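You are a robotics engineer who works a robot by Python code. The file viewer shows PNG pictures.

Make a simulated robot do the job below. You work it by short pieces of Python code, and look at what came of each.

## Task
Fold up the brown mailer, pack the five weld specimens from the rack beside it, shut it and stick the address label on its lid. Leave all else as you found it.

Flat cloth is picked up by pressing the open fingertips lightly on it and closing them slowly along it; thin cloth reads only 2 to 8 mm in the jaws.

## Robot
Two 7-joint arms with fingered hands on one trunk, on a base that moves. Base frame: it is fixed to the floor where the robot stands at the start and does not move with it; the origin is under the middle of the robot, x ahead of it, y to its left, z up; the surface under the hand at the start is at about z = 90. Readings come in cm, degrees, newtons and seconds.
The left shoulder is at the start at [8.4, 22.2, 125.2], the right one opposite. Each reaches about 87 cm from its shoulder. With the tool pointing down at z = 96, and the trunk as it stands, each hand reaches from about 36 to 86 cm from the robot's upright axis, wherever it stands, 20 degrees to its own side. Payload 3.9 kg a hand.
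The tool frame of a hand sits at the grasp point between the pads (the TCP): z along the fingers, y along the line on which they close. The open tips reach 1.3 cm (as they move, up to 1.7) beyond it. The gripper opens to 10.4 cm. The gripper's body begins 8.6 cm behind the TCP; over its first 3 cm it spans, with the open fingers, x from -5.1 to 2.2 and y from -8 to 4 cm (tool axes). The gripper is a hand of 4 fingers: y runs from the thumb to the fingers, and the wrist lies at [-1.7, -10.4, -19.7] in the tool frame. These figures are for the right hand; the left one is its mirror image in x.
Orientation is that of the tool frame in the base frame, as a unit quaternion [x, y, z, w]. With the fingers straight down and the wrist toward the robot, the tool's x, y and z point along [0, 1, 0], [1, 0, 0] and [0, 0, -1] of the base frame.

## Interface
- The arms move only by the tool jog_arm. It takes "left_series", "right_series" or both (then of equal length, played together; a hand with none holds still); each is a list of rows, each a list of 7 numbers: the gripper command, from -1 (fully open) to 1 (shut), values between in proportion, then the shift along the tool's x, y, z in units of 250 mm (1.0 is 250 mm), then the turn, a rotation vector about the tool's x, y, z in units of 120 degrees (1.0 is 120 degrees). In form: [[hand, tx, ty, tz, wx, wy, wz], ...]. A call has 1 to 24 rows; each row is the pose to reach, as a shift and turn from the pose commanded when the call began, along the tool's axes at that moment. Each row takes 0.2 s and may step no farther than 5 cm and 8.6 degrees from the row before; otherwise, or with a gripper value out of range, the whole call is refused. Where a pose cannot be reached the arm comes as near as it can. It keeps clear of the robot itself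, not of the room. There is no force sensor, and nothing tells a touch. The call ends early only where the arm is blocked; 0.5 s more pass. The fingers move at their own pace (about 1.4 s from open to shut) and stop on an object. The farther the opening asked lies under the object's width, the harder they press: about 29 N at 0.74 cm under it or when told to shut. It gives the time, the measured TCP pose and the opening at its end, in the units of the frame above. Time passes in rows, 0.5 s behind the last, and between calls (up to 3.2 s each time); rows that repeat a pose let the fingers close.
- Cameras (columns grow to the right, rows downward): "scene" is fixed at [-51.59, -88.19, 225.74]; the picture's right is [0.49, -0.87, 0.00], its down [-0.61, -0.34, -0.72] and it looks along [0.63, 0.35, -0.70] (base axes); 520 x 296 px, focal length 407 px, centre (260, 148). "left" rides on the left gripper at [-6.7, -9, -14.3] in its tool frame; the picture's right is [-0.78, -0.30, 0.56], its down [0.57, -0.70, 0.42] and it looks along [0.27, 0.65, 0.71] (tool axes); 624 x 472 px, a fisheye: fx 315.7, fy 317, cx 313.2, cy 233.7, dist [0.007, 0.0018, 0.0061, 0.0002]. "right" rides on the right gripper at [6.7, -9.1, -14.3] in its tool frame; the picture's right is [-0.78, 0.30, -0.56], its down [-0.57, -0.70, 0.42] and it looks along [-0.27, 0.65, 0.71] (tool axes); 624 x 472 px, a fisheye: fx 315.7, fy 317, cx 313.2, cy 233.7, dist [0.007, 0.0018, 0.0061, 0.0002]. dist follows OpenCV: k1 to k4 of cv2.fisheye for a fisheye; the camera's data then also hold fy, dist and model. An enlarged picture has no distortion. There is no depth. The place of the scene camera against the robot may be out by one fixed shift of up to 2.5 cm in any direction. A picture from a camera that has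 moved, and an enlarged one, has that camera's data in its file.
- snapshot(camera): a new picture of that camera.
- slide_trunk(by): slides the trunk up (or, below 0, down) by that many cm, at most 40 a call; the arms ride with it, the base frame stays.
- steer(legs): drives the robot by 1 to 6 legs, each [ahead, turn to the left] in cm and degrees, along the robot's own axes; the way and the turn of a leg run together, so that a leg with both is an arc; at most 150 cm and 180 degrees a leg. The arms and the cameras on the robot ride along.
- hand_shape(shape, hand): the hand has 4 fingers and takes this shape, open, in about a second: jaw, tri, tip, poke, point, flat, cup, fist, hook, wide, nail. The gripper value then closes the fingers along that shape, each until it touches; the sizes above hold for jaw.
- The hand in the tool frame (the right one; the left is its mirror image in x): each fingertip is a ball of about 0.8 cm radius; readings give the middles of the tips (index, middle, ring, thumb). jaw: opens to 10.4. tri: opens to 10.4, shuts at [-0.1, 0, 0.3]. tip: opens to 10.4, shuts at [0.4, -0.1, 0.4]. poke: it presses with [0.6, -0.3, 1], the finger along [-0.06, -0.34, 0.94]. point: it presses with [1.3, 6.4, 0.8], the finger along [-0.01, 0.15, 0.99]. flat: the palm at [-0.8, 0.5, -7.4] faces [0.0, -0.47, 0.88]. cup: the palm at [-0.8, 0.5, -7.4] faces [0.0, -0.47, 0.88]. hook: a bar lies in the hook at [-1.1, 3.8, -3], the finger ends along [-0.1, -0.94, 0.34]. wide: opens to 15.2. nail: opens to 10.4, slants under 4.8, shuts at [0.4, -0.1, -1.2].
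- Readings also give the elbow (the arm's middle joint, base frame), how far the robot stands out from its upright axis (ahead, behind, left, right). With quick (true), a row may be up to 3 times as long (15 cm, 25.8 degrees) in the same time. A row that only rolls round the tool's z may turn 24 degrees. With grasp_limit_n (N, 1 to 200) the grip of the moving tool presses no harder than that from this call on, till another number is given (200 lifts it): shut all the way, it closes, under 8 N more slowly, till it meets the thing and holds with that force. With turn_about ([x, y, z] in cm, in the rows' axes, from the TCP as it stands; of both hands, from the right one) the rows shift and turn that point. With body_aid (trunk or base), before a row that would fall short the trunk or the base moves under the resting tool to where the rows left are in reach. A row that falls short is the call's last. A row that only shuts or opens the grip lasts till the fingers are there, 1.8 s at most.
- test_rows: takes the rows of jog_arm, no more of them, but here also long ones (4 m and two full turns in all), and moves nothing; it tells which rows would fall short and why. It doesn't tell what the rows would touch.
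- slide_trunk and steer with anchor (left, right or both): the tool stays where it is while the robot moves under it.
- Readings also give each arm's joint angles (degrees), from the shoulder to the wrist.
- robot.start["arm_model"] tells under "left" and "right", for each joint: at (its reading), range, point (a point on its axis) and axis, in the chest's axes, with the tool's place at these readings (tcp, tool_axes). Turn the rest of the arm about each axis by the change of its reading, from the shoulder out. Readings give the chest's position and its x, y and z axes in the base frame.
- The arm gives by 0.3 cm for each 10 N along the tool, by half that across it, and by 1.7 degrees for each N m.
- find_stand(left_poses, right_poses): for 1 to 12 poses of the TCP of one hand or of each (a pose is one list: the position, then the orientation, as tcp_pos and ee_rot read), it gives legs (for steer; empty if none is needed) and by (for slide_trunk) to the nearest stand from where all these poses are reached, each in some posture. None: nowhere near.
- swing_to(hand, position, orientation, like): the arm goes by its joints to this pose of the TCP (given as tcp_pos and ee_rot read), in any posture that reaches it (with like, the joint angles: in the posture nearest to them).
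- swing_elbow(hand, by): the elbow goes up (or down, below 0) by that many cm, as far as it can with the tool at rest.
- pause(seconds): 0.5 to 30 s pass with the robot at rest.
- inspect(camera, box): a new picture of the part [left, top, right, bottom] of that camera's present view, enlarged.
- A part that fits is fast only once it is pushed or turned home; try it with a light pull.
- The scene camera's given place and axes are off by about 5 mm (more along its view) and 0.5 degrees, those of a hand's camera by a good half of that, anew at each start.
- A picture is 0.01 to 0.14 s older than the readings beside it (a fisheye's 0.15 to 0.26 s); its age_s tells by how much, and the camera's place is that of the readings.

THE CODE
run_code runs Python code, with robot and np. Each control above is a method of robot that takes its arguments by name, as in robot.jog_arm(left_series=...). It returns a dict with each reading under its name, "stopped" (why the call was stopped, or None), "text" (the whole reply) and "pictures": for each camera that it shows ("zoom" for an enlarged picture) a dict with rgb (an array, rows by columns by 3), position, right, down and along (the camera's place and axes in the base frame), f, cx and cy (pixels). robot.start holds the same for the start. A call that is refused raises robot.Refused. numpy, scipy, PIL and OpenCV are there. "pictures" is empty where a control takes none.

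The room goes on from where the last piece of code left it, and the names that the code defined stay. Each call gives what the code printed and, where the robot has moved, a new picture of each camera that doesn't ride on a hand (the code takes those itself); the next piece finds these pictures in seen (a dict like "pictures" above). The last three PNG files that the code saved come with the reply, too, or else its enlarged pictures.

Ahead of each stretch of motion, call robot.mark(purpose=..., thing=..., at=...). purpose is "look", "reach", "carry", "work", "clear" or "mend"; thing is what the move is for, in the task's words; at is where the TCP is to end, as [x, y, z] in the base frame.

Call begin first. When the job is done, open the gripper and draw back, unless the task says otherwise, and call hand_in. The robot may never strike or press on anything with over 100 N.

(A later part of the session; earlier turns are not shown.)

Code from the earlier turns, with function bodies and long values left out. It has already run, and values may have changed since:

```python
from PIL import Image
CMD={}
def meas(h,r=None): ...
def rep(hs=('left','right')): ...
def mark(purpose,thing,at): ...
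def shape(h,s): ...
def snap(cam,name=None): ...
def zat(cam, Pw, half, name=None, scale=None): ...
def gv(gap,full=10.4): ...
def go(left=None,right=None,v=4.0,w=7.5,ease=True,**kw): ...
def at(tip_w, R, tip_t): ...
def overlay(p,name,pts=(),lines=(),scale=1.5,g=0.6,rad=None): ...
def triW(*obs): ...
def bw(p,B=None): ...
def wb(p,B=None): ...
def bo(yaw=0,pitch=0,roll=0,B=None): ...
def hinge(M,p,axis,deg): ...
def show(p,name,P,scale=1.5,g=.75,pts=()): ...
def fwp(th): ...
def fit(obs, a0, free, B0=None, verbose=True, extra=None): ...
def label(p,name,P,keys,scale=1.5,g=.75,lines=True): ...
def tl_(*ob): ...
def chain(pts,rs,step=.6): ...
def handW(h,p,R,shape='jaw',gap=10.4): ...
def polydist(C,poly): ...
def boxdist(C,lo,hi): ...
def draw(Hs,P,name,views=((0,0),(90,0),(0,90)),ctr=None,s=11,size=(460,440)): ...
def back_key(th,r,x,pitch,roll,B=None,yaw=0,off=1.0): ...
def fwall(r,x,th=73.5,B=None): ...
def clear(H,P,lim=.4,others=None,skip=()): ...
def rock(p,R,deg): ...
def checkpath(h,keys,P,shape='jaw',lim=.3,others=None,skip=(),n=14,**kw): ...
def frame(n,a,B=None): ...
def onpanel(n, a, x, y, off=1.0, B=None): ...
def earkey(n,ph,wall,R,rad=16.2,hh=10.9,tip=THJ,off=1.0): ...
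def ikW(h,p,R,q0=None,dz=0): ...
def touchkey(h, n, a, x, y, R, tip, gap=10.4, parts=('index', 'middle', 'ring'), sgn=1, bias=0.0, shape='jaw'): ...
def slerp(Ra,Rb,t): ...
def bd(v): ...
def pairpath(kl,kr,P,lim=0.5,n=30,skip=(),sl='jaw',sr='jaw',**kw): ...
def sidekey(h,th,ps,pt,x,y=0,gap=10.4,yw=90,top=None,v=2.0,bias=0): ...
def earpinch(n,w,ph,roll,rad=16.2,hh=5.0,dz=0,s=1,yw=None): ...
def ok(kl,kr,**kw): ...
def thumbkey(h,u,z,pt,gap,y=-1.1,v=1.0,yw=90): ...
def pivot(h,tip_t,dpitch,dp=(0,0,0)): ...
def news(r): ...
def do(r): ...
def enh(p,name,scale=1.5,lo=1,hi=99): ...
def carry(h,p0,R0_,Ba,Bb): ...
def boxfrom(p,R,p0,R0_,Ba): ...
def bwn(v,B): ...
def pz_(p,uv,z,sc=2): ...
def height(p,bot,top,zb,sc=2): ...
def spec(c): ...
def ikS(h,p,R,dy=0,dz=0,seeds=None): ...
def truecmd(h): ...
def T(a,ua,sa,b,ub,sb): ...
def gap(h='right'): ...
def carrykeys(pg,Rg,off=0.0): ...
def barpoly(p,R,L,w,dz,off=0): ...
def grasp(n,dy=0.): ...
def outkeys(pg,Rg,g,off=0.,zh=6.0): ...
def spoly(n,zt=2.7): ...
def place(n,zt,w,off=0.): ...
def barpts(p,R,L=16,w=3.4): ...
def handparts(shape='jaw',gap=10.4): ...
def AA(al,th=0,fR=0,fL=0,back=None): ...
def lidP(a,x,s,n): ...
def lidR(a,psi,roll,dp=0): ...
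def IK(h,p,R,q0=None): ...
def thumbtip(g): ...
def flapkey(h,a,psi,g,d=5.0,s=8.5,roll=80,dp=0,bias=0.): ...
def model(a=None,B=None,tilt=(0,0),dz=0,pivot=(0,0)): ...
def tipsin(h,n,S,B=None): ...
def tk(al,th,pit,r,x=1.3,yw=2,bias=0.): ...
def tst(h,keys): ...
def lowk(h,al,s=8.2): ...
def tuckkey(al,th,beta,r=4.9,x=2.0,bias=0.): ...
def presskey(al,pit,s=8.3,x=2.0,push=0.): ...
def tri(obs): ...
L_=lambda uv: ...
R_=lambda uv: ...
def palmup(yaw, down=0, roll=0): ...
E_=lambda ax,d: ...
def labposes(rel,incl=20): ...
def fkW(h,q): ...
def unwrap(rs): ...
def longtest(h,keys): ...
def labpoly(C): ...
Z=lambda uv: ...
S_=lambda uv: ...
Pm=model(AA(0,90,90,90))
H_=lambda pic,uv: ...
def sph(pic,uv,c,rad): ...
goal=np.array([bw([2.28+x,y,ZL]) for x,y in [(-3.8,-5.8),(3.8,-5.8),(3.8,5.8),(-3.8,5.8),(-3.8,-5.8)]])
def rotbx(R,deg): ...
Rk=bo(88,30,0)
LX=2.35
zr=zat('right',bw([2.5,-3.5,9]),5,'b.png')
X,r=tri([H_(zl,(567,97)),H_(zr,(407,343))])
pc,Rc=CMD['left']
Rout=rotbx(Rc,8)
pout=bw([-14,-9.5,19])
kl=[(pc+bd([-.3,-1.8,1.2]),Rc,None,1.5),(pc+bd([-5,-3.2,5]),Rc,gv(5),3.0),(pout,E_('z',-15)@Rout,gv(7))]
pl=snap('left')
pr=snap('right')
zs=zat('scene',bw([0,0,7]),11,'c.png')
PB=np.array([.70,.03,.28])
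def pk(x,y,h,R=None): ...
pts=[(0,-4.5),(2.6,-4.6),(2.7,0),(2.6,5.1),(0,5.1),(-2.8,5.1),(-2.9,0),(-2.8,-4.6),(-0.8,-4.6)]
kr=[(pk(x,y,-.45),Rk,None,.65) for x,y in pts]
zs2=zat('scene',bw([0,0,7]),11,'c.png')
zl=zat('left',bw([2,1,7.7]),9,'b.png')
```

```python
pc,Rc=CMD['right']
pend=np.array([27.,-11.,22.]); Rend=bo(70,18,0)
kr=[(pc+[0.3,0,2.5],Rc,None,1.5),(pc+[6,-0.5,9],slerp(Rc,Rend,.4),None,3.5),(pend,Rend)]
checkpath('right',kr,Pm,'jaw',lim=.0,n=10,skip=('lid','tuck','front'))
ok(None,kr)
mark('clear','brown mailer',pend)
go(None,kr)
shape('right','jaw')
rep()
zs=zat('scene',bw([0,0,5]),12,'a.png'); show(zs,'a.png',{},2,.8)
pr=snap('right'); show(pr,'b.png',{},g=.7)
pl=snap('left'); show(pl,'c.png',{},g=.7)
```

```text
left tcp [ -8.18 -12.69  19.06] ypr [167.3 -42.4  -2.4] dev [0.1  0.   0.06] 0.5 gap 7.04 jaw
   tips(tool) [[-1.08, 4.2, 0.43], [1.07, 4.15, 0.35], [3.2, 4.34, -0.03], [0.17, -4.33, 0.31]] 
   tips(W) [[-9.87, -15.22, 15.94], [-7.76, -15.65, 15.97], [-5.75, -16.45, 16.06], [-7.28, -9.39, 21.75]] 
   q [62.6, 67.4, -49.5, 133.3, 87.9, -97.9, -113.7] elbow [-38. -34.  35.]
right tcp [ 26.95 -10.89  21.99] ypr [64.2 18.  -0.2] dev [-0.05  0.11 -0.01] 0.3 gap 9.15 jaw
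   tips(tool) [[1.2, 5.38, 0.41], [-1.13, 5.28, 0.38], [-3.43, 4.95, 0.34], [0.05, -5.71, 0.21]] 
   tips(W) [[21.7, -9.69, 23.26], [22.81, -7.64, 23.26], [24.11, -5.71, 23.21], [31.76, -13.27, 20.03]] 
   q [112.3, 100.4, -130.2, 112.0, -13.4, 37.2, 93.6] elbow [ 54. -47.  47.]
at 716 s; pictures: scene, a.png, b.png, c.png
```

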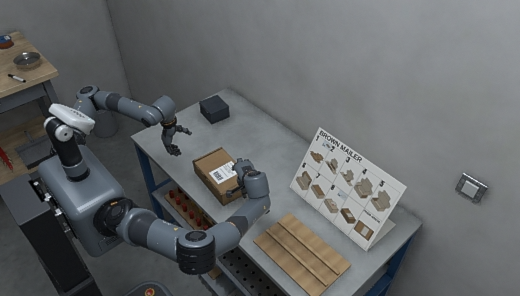

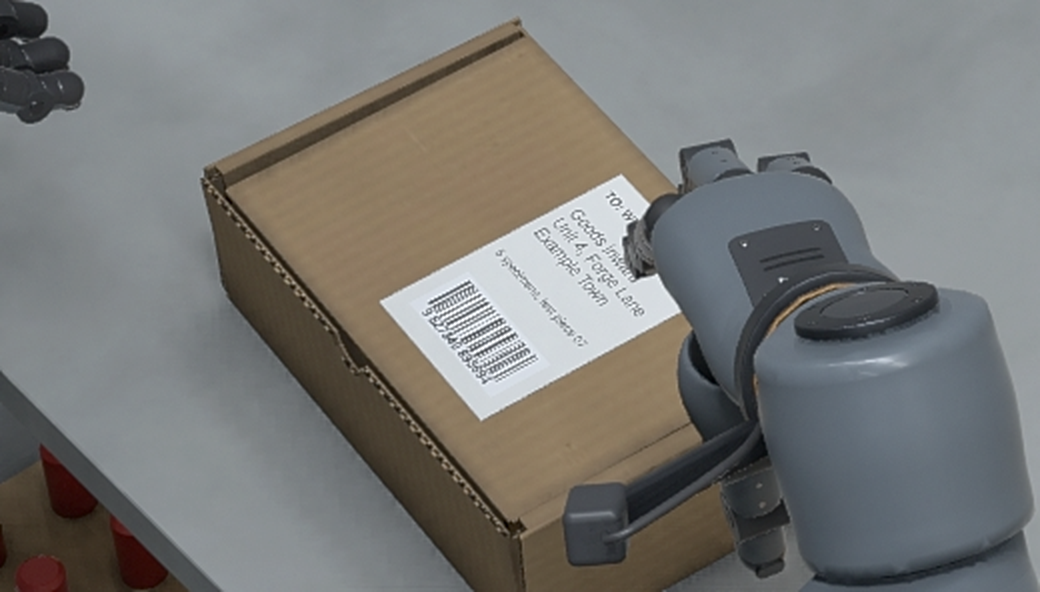

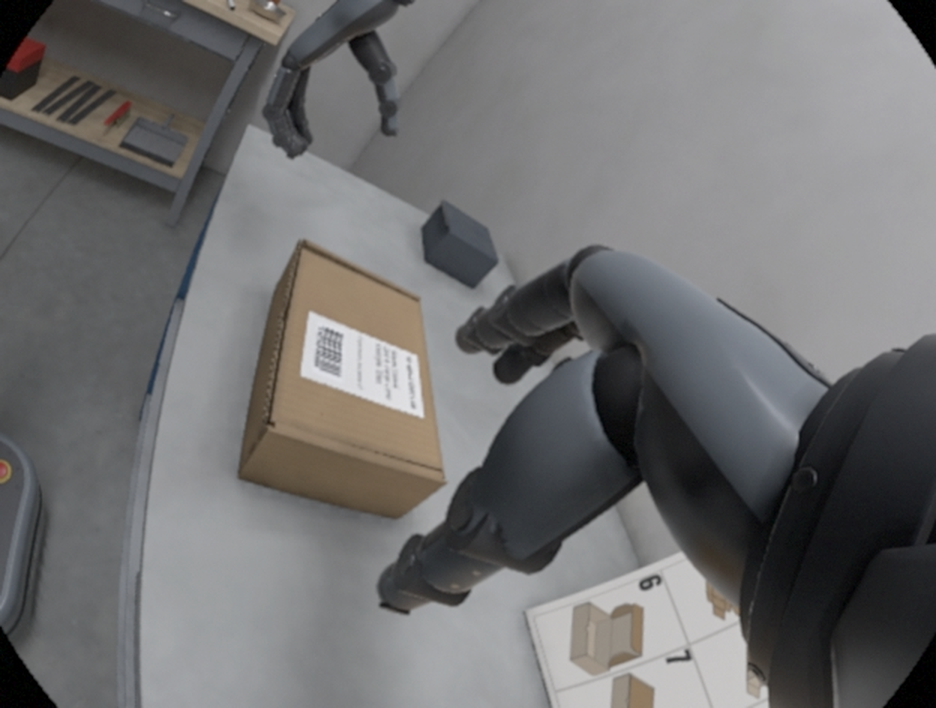

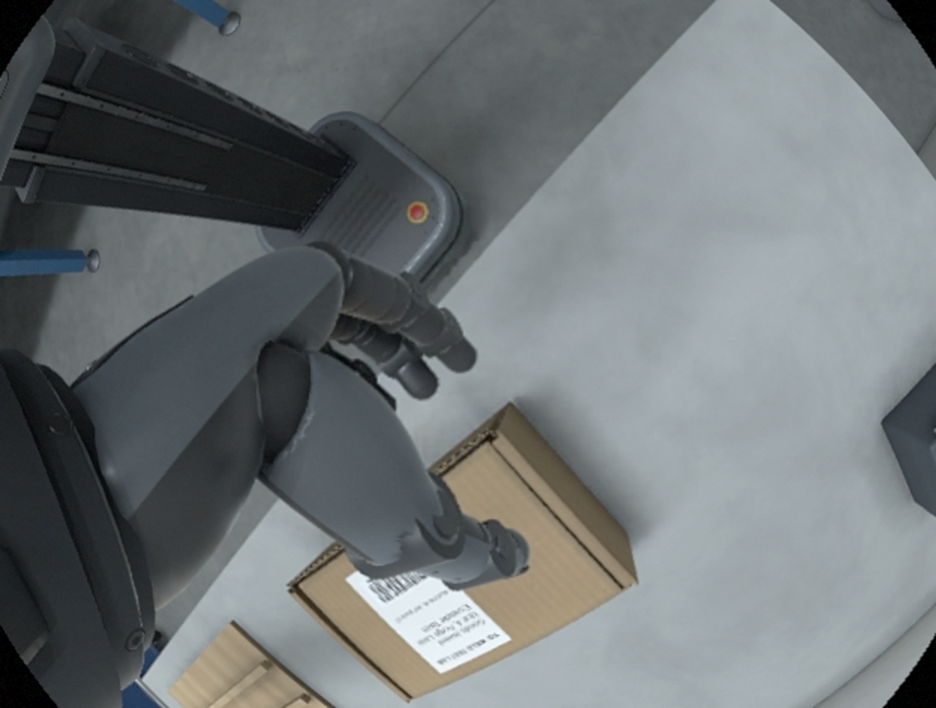

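```python
do(robot.pause(seconds=8))
zr=zat('right',bw([0,0,6]),15,'a.png'); show(zr,'a.png',{},1.5,.75)
zs2=zat('scene',bw([0,0,5]),12,'b.png')
print('scene diff',np.abs(zs2['rgb'].astype(float)-zs['rgb']).mean())
sc=snap('scene'); 
st=robot.start['pictures']['scene']['rgb']
Image.fromarray(np.concatenate([st,sc['rgb']],0)).resize((1040,1184),Image.BICUBIC).save('c.png')
print('label',np.round([wb(pz_(zs2,uv,z,2)) for uv,z in (((380,301),7.55),((481,420),7.55),((622,175),7.8))],2))
```

```text
scene diff 1.0592840436590436
label [[-1.44 -5.7   7.55]
 [ 6.18 -5.79  7.55]
 [-1.36  5.77  7.8 ]]
at 724 s; pictures: scene, a.png, b.png, c.png
```

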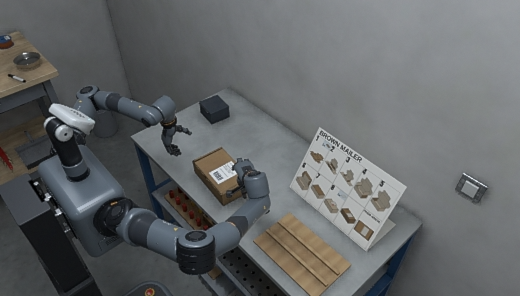

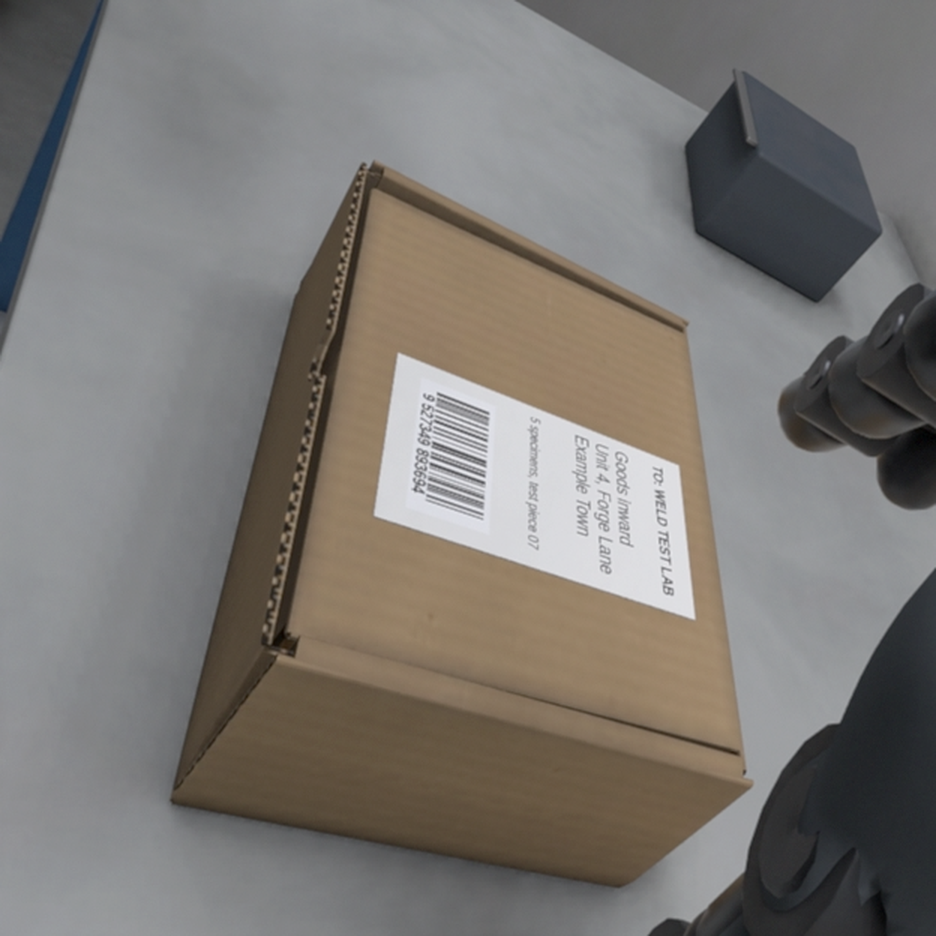

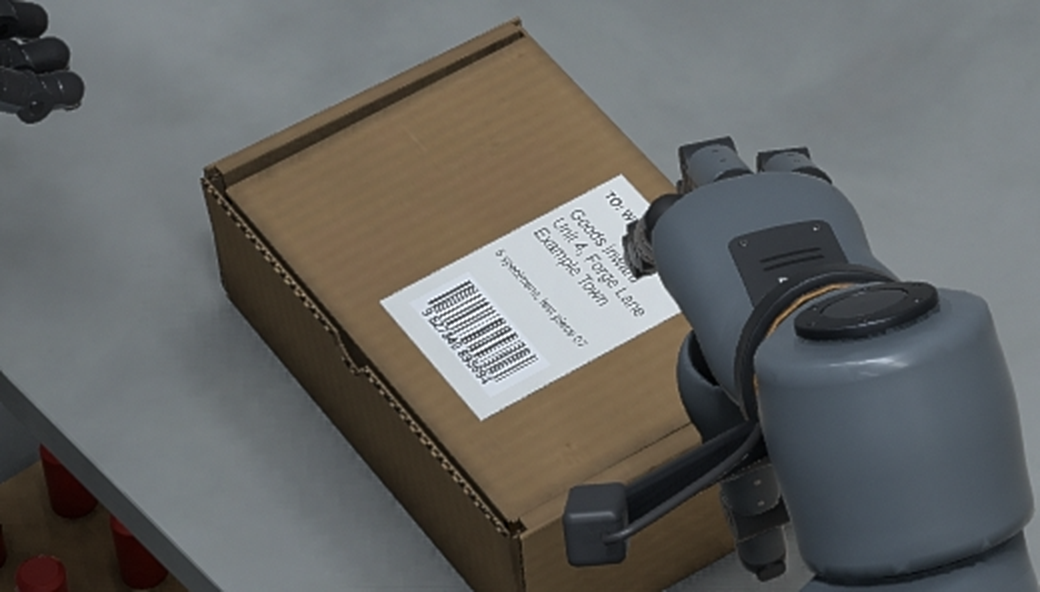

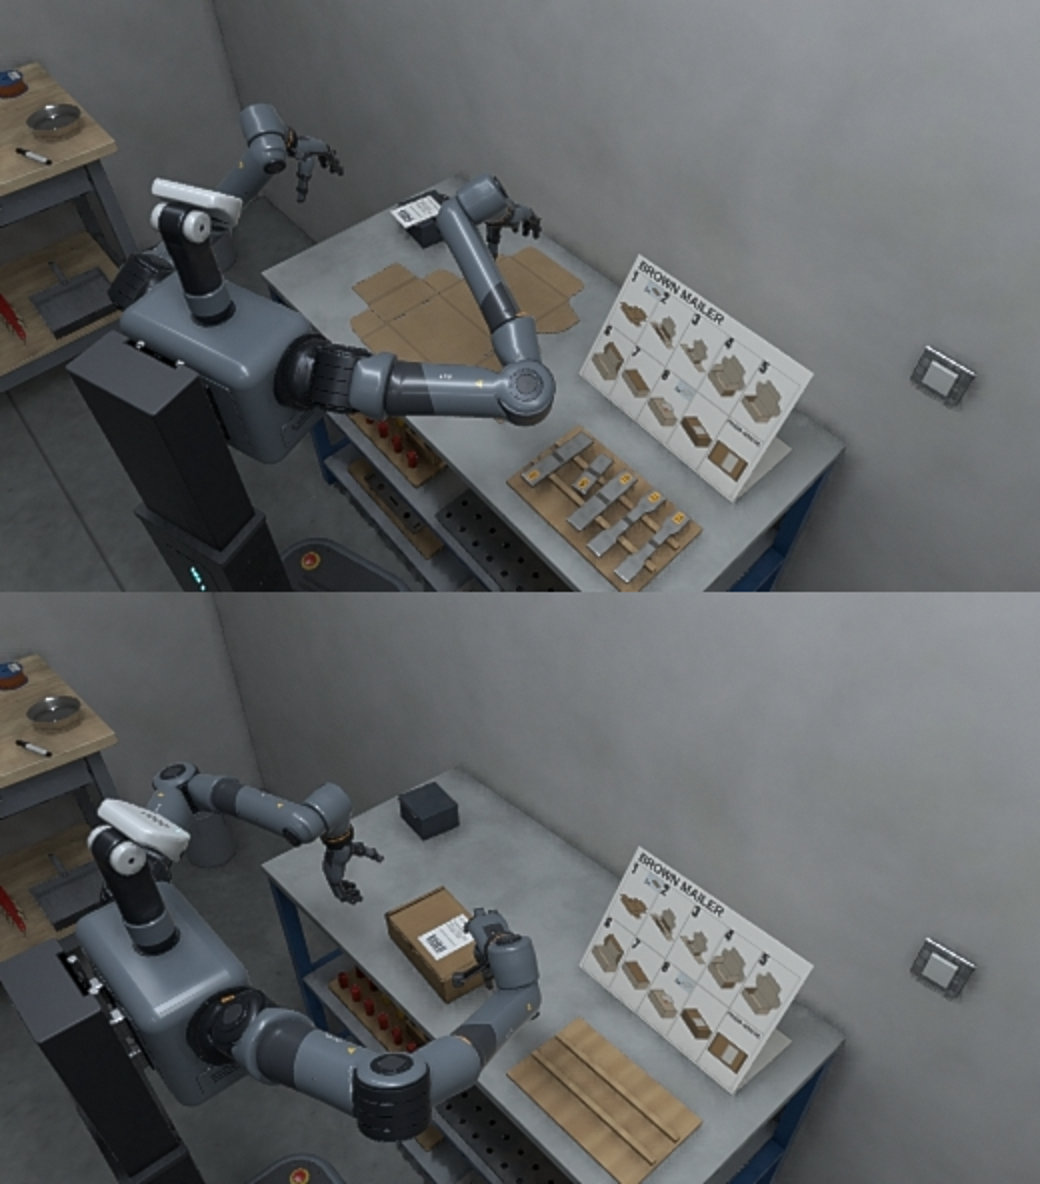

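```python
from PIL import Image
r = robot.snapshot(camera="scene")
Image.fromarray(r["pictures"]["scene"]["rgb"]).resize((1040,592)).save("final_scene.png")
r2 = robot.snapshot(camera="right")
Image.fromarray(r2["pictures"]["right"]["rgb"]).save("final_right.png")
r3 = robot.snapshot(camera="left")
Image.fromarray(r3["pictures"]["left"]["rgb"]).save("final_left.png")
print(r3["text"][:800])
```

```text
taken
at 724 s; pictures: final_scene.png, final_right.png, final_left.png
```

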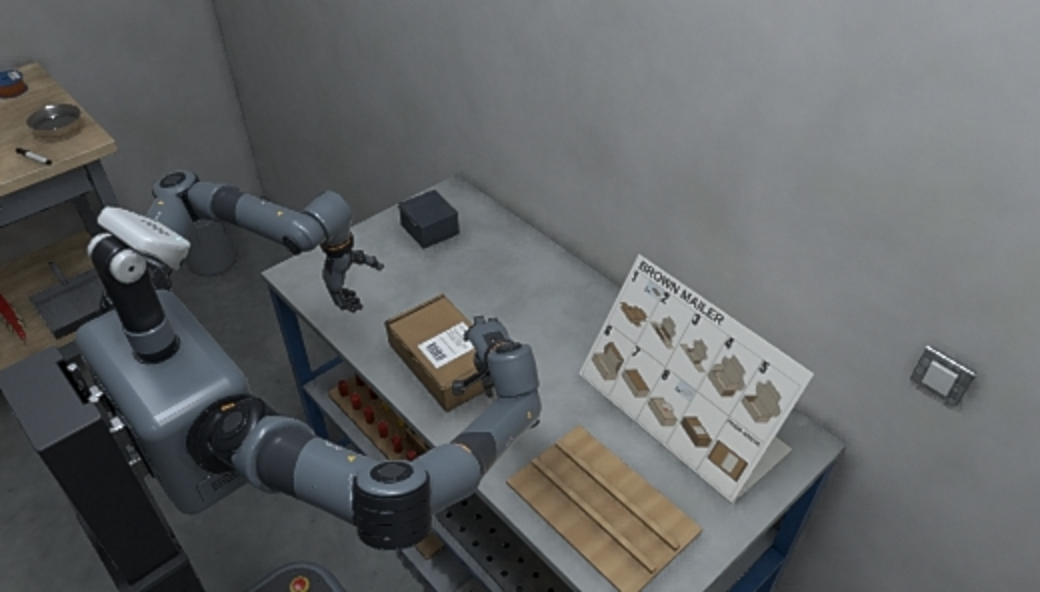

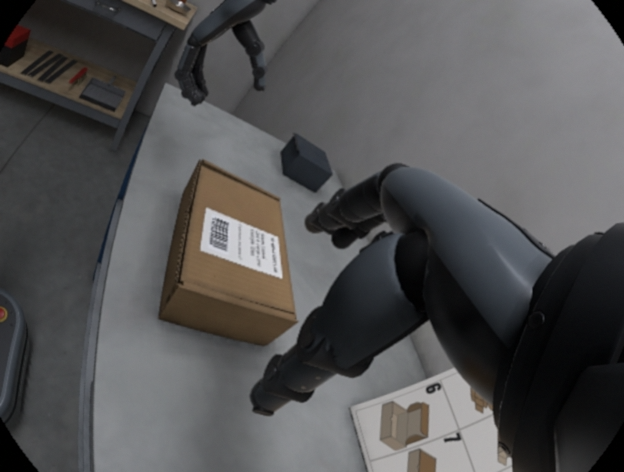

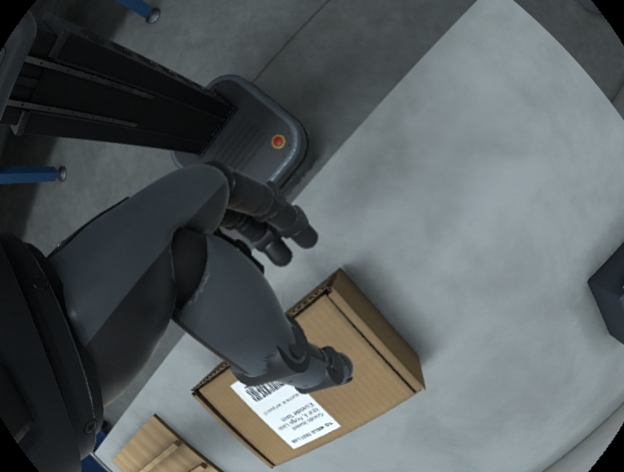

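Request:
hand_in()

```text
Handed in.
```

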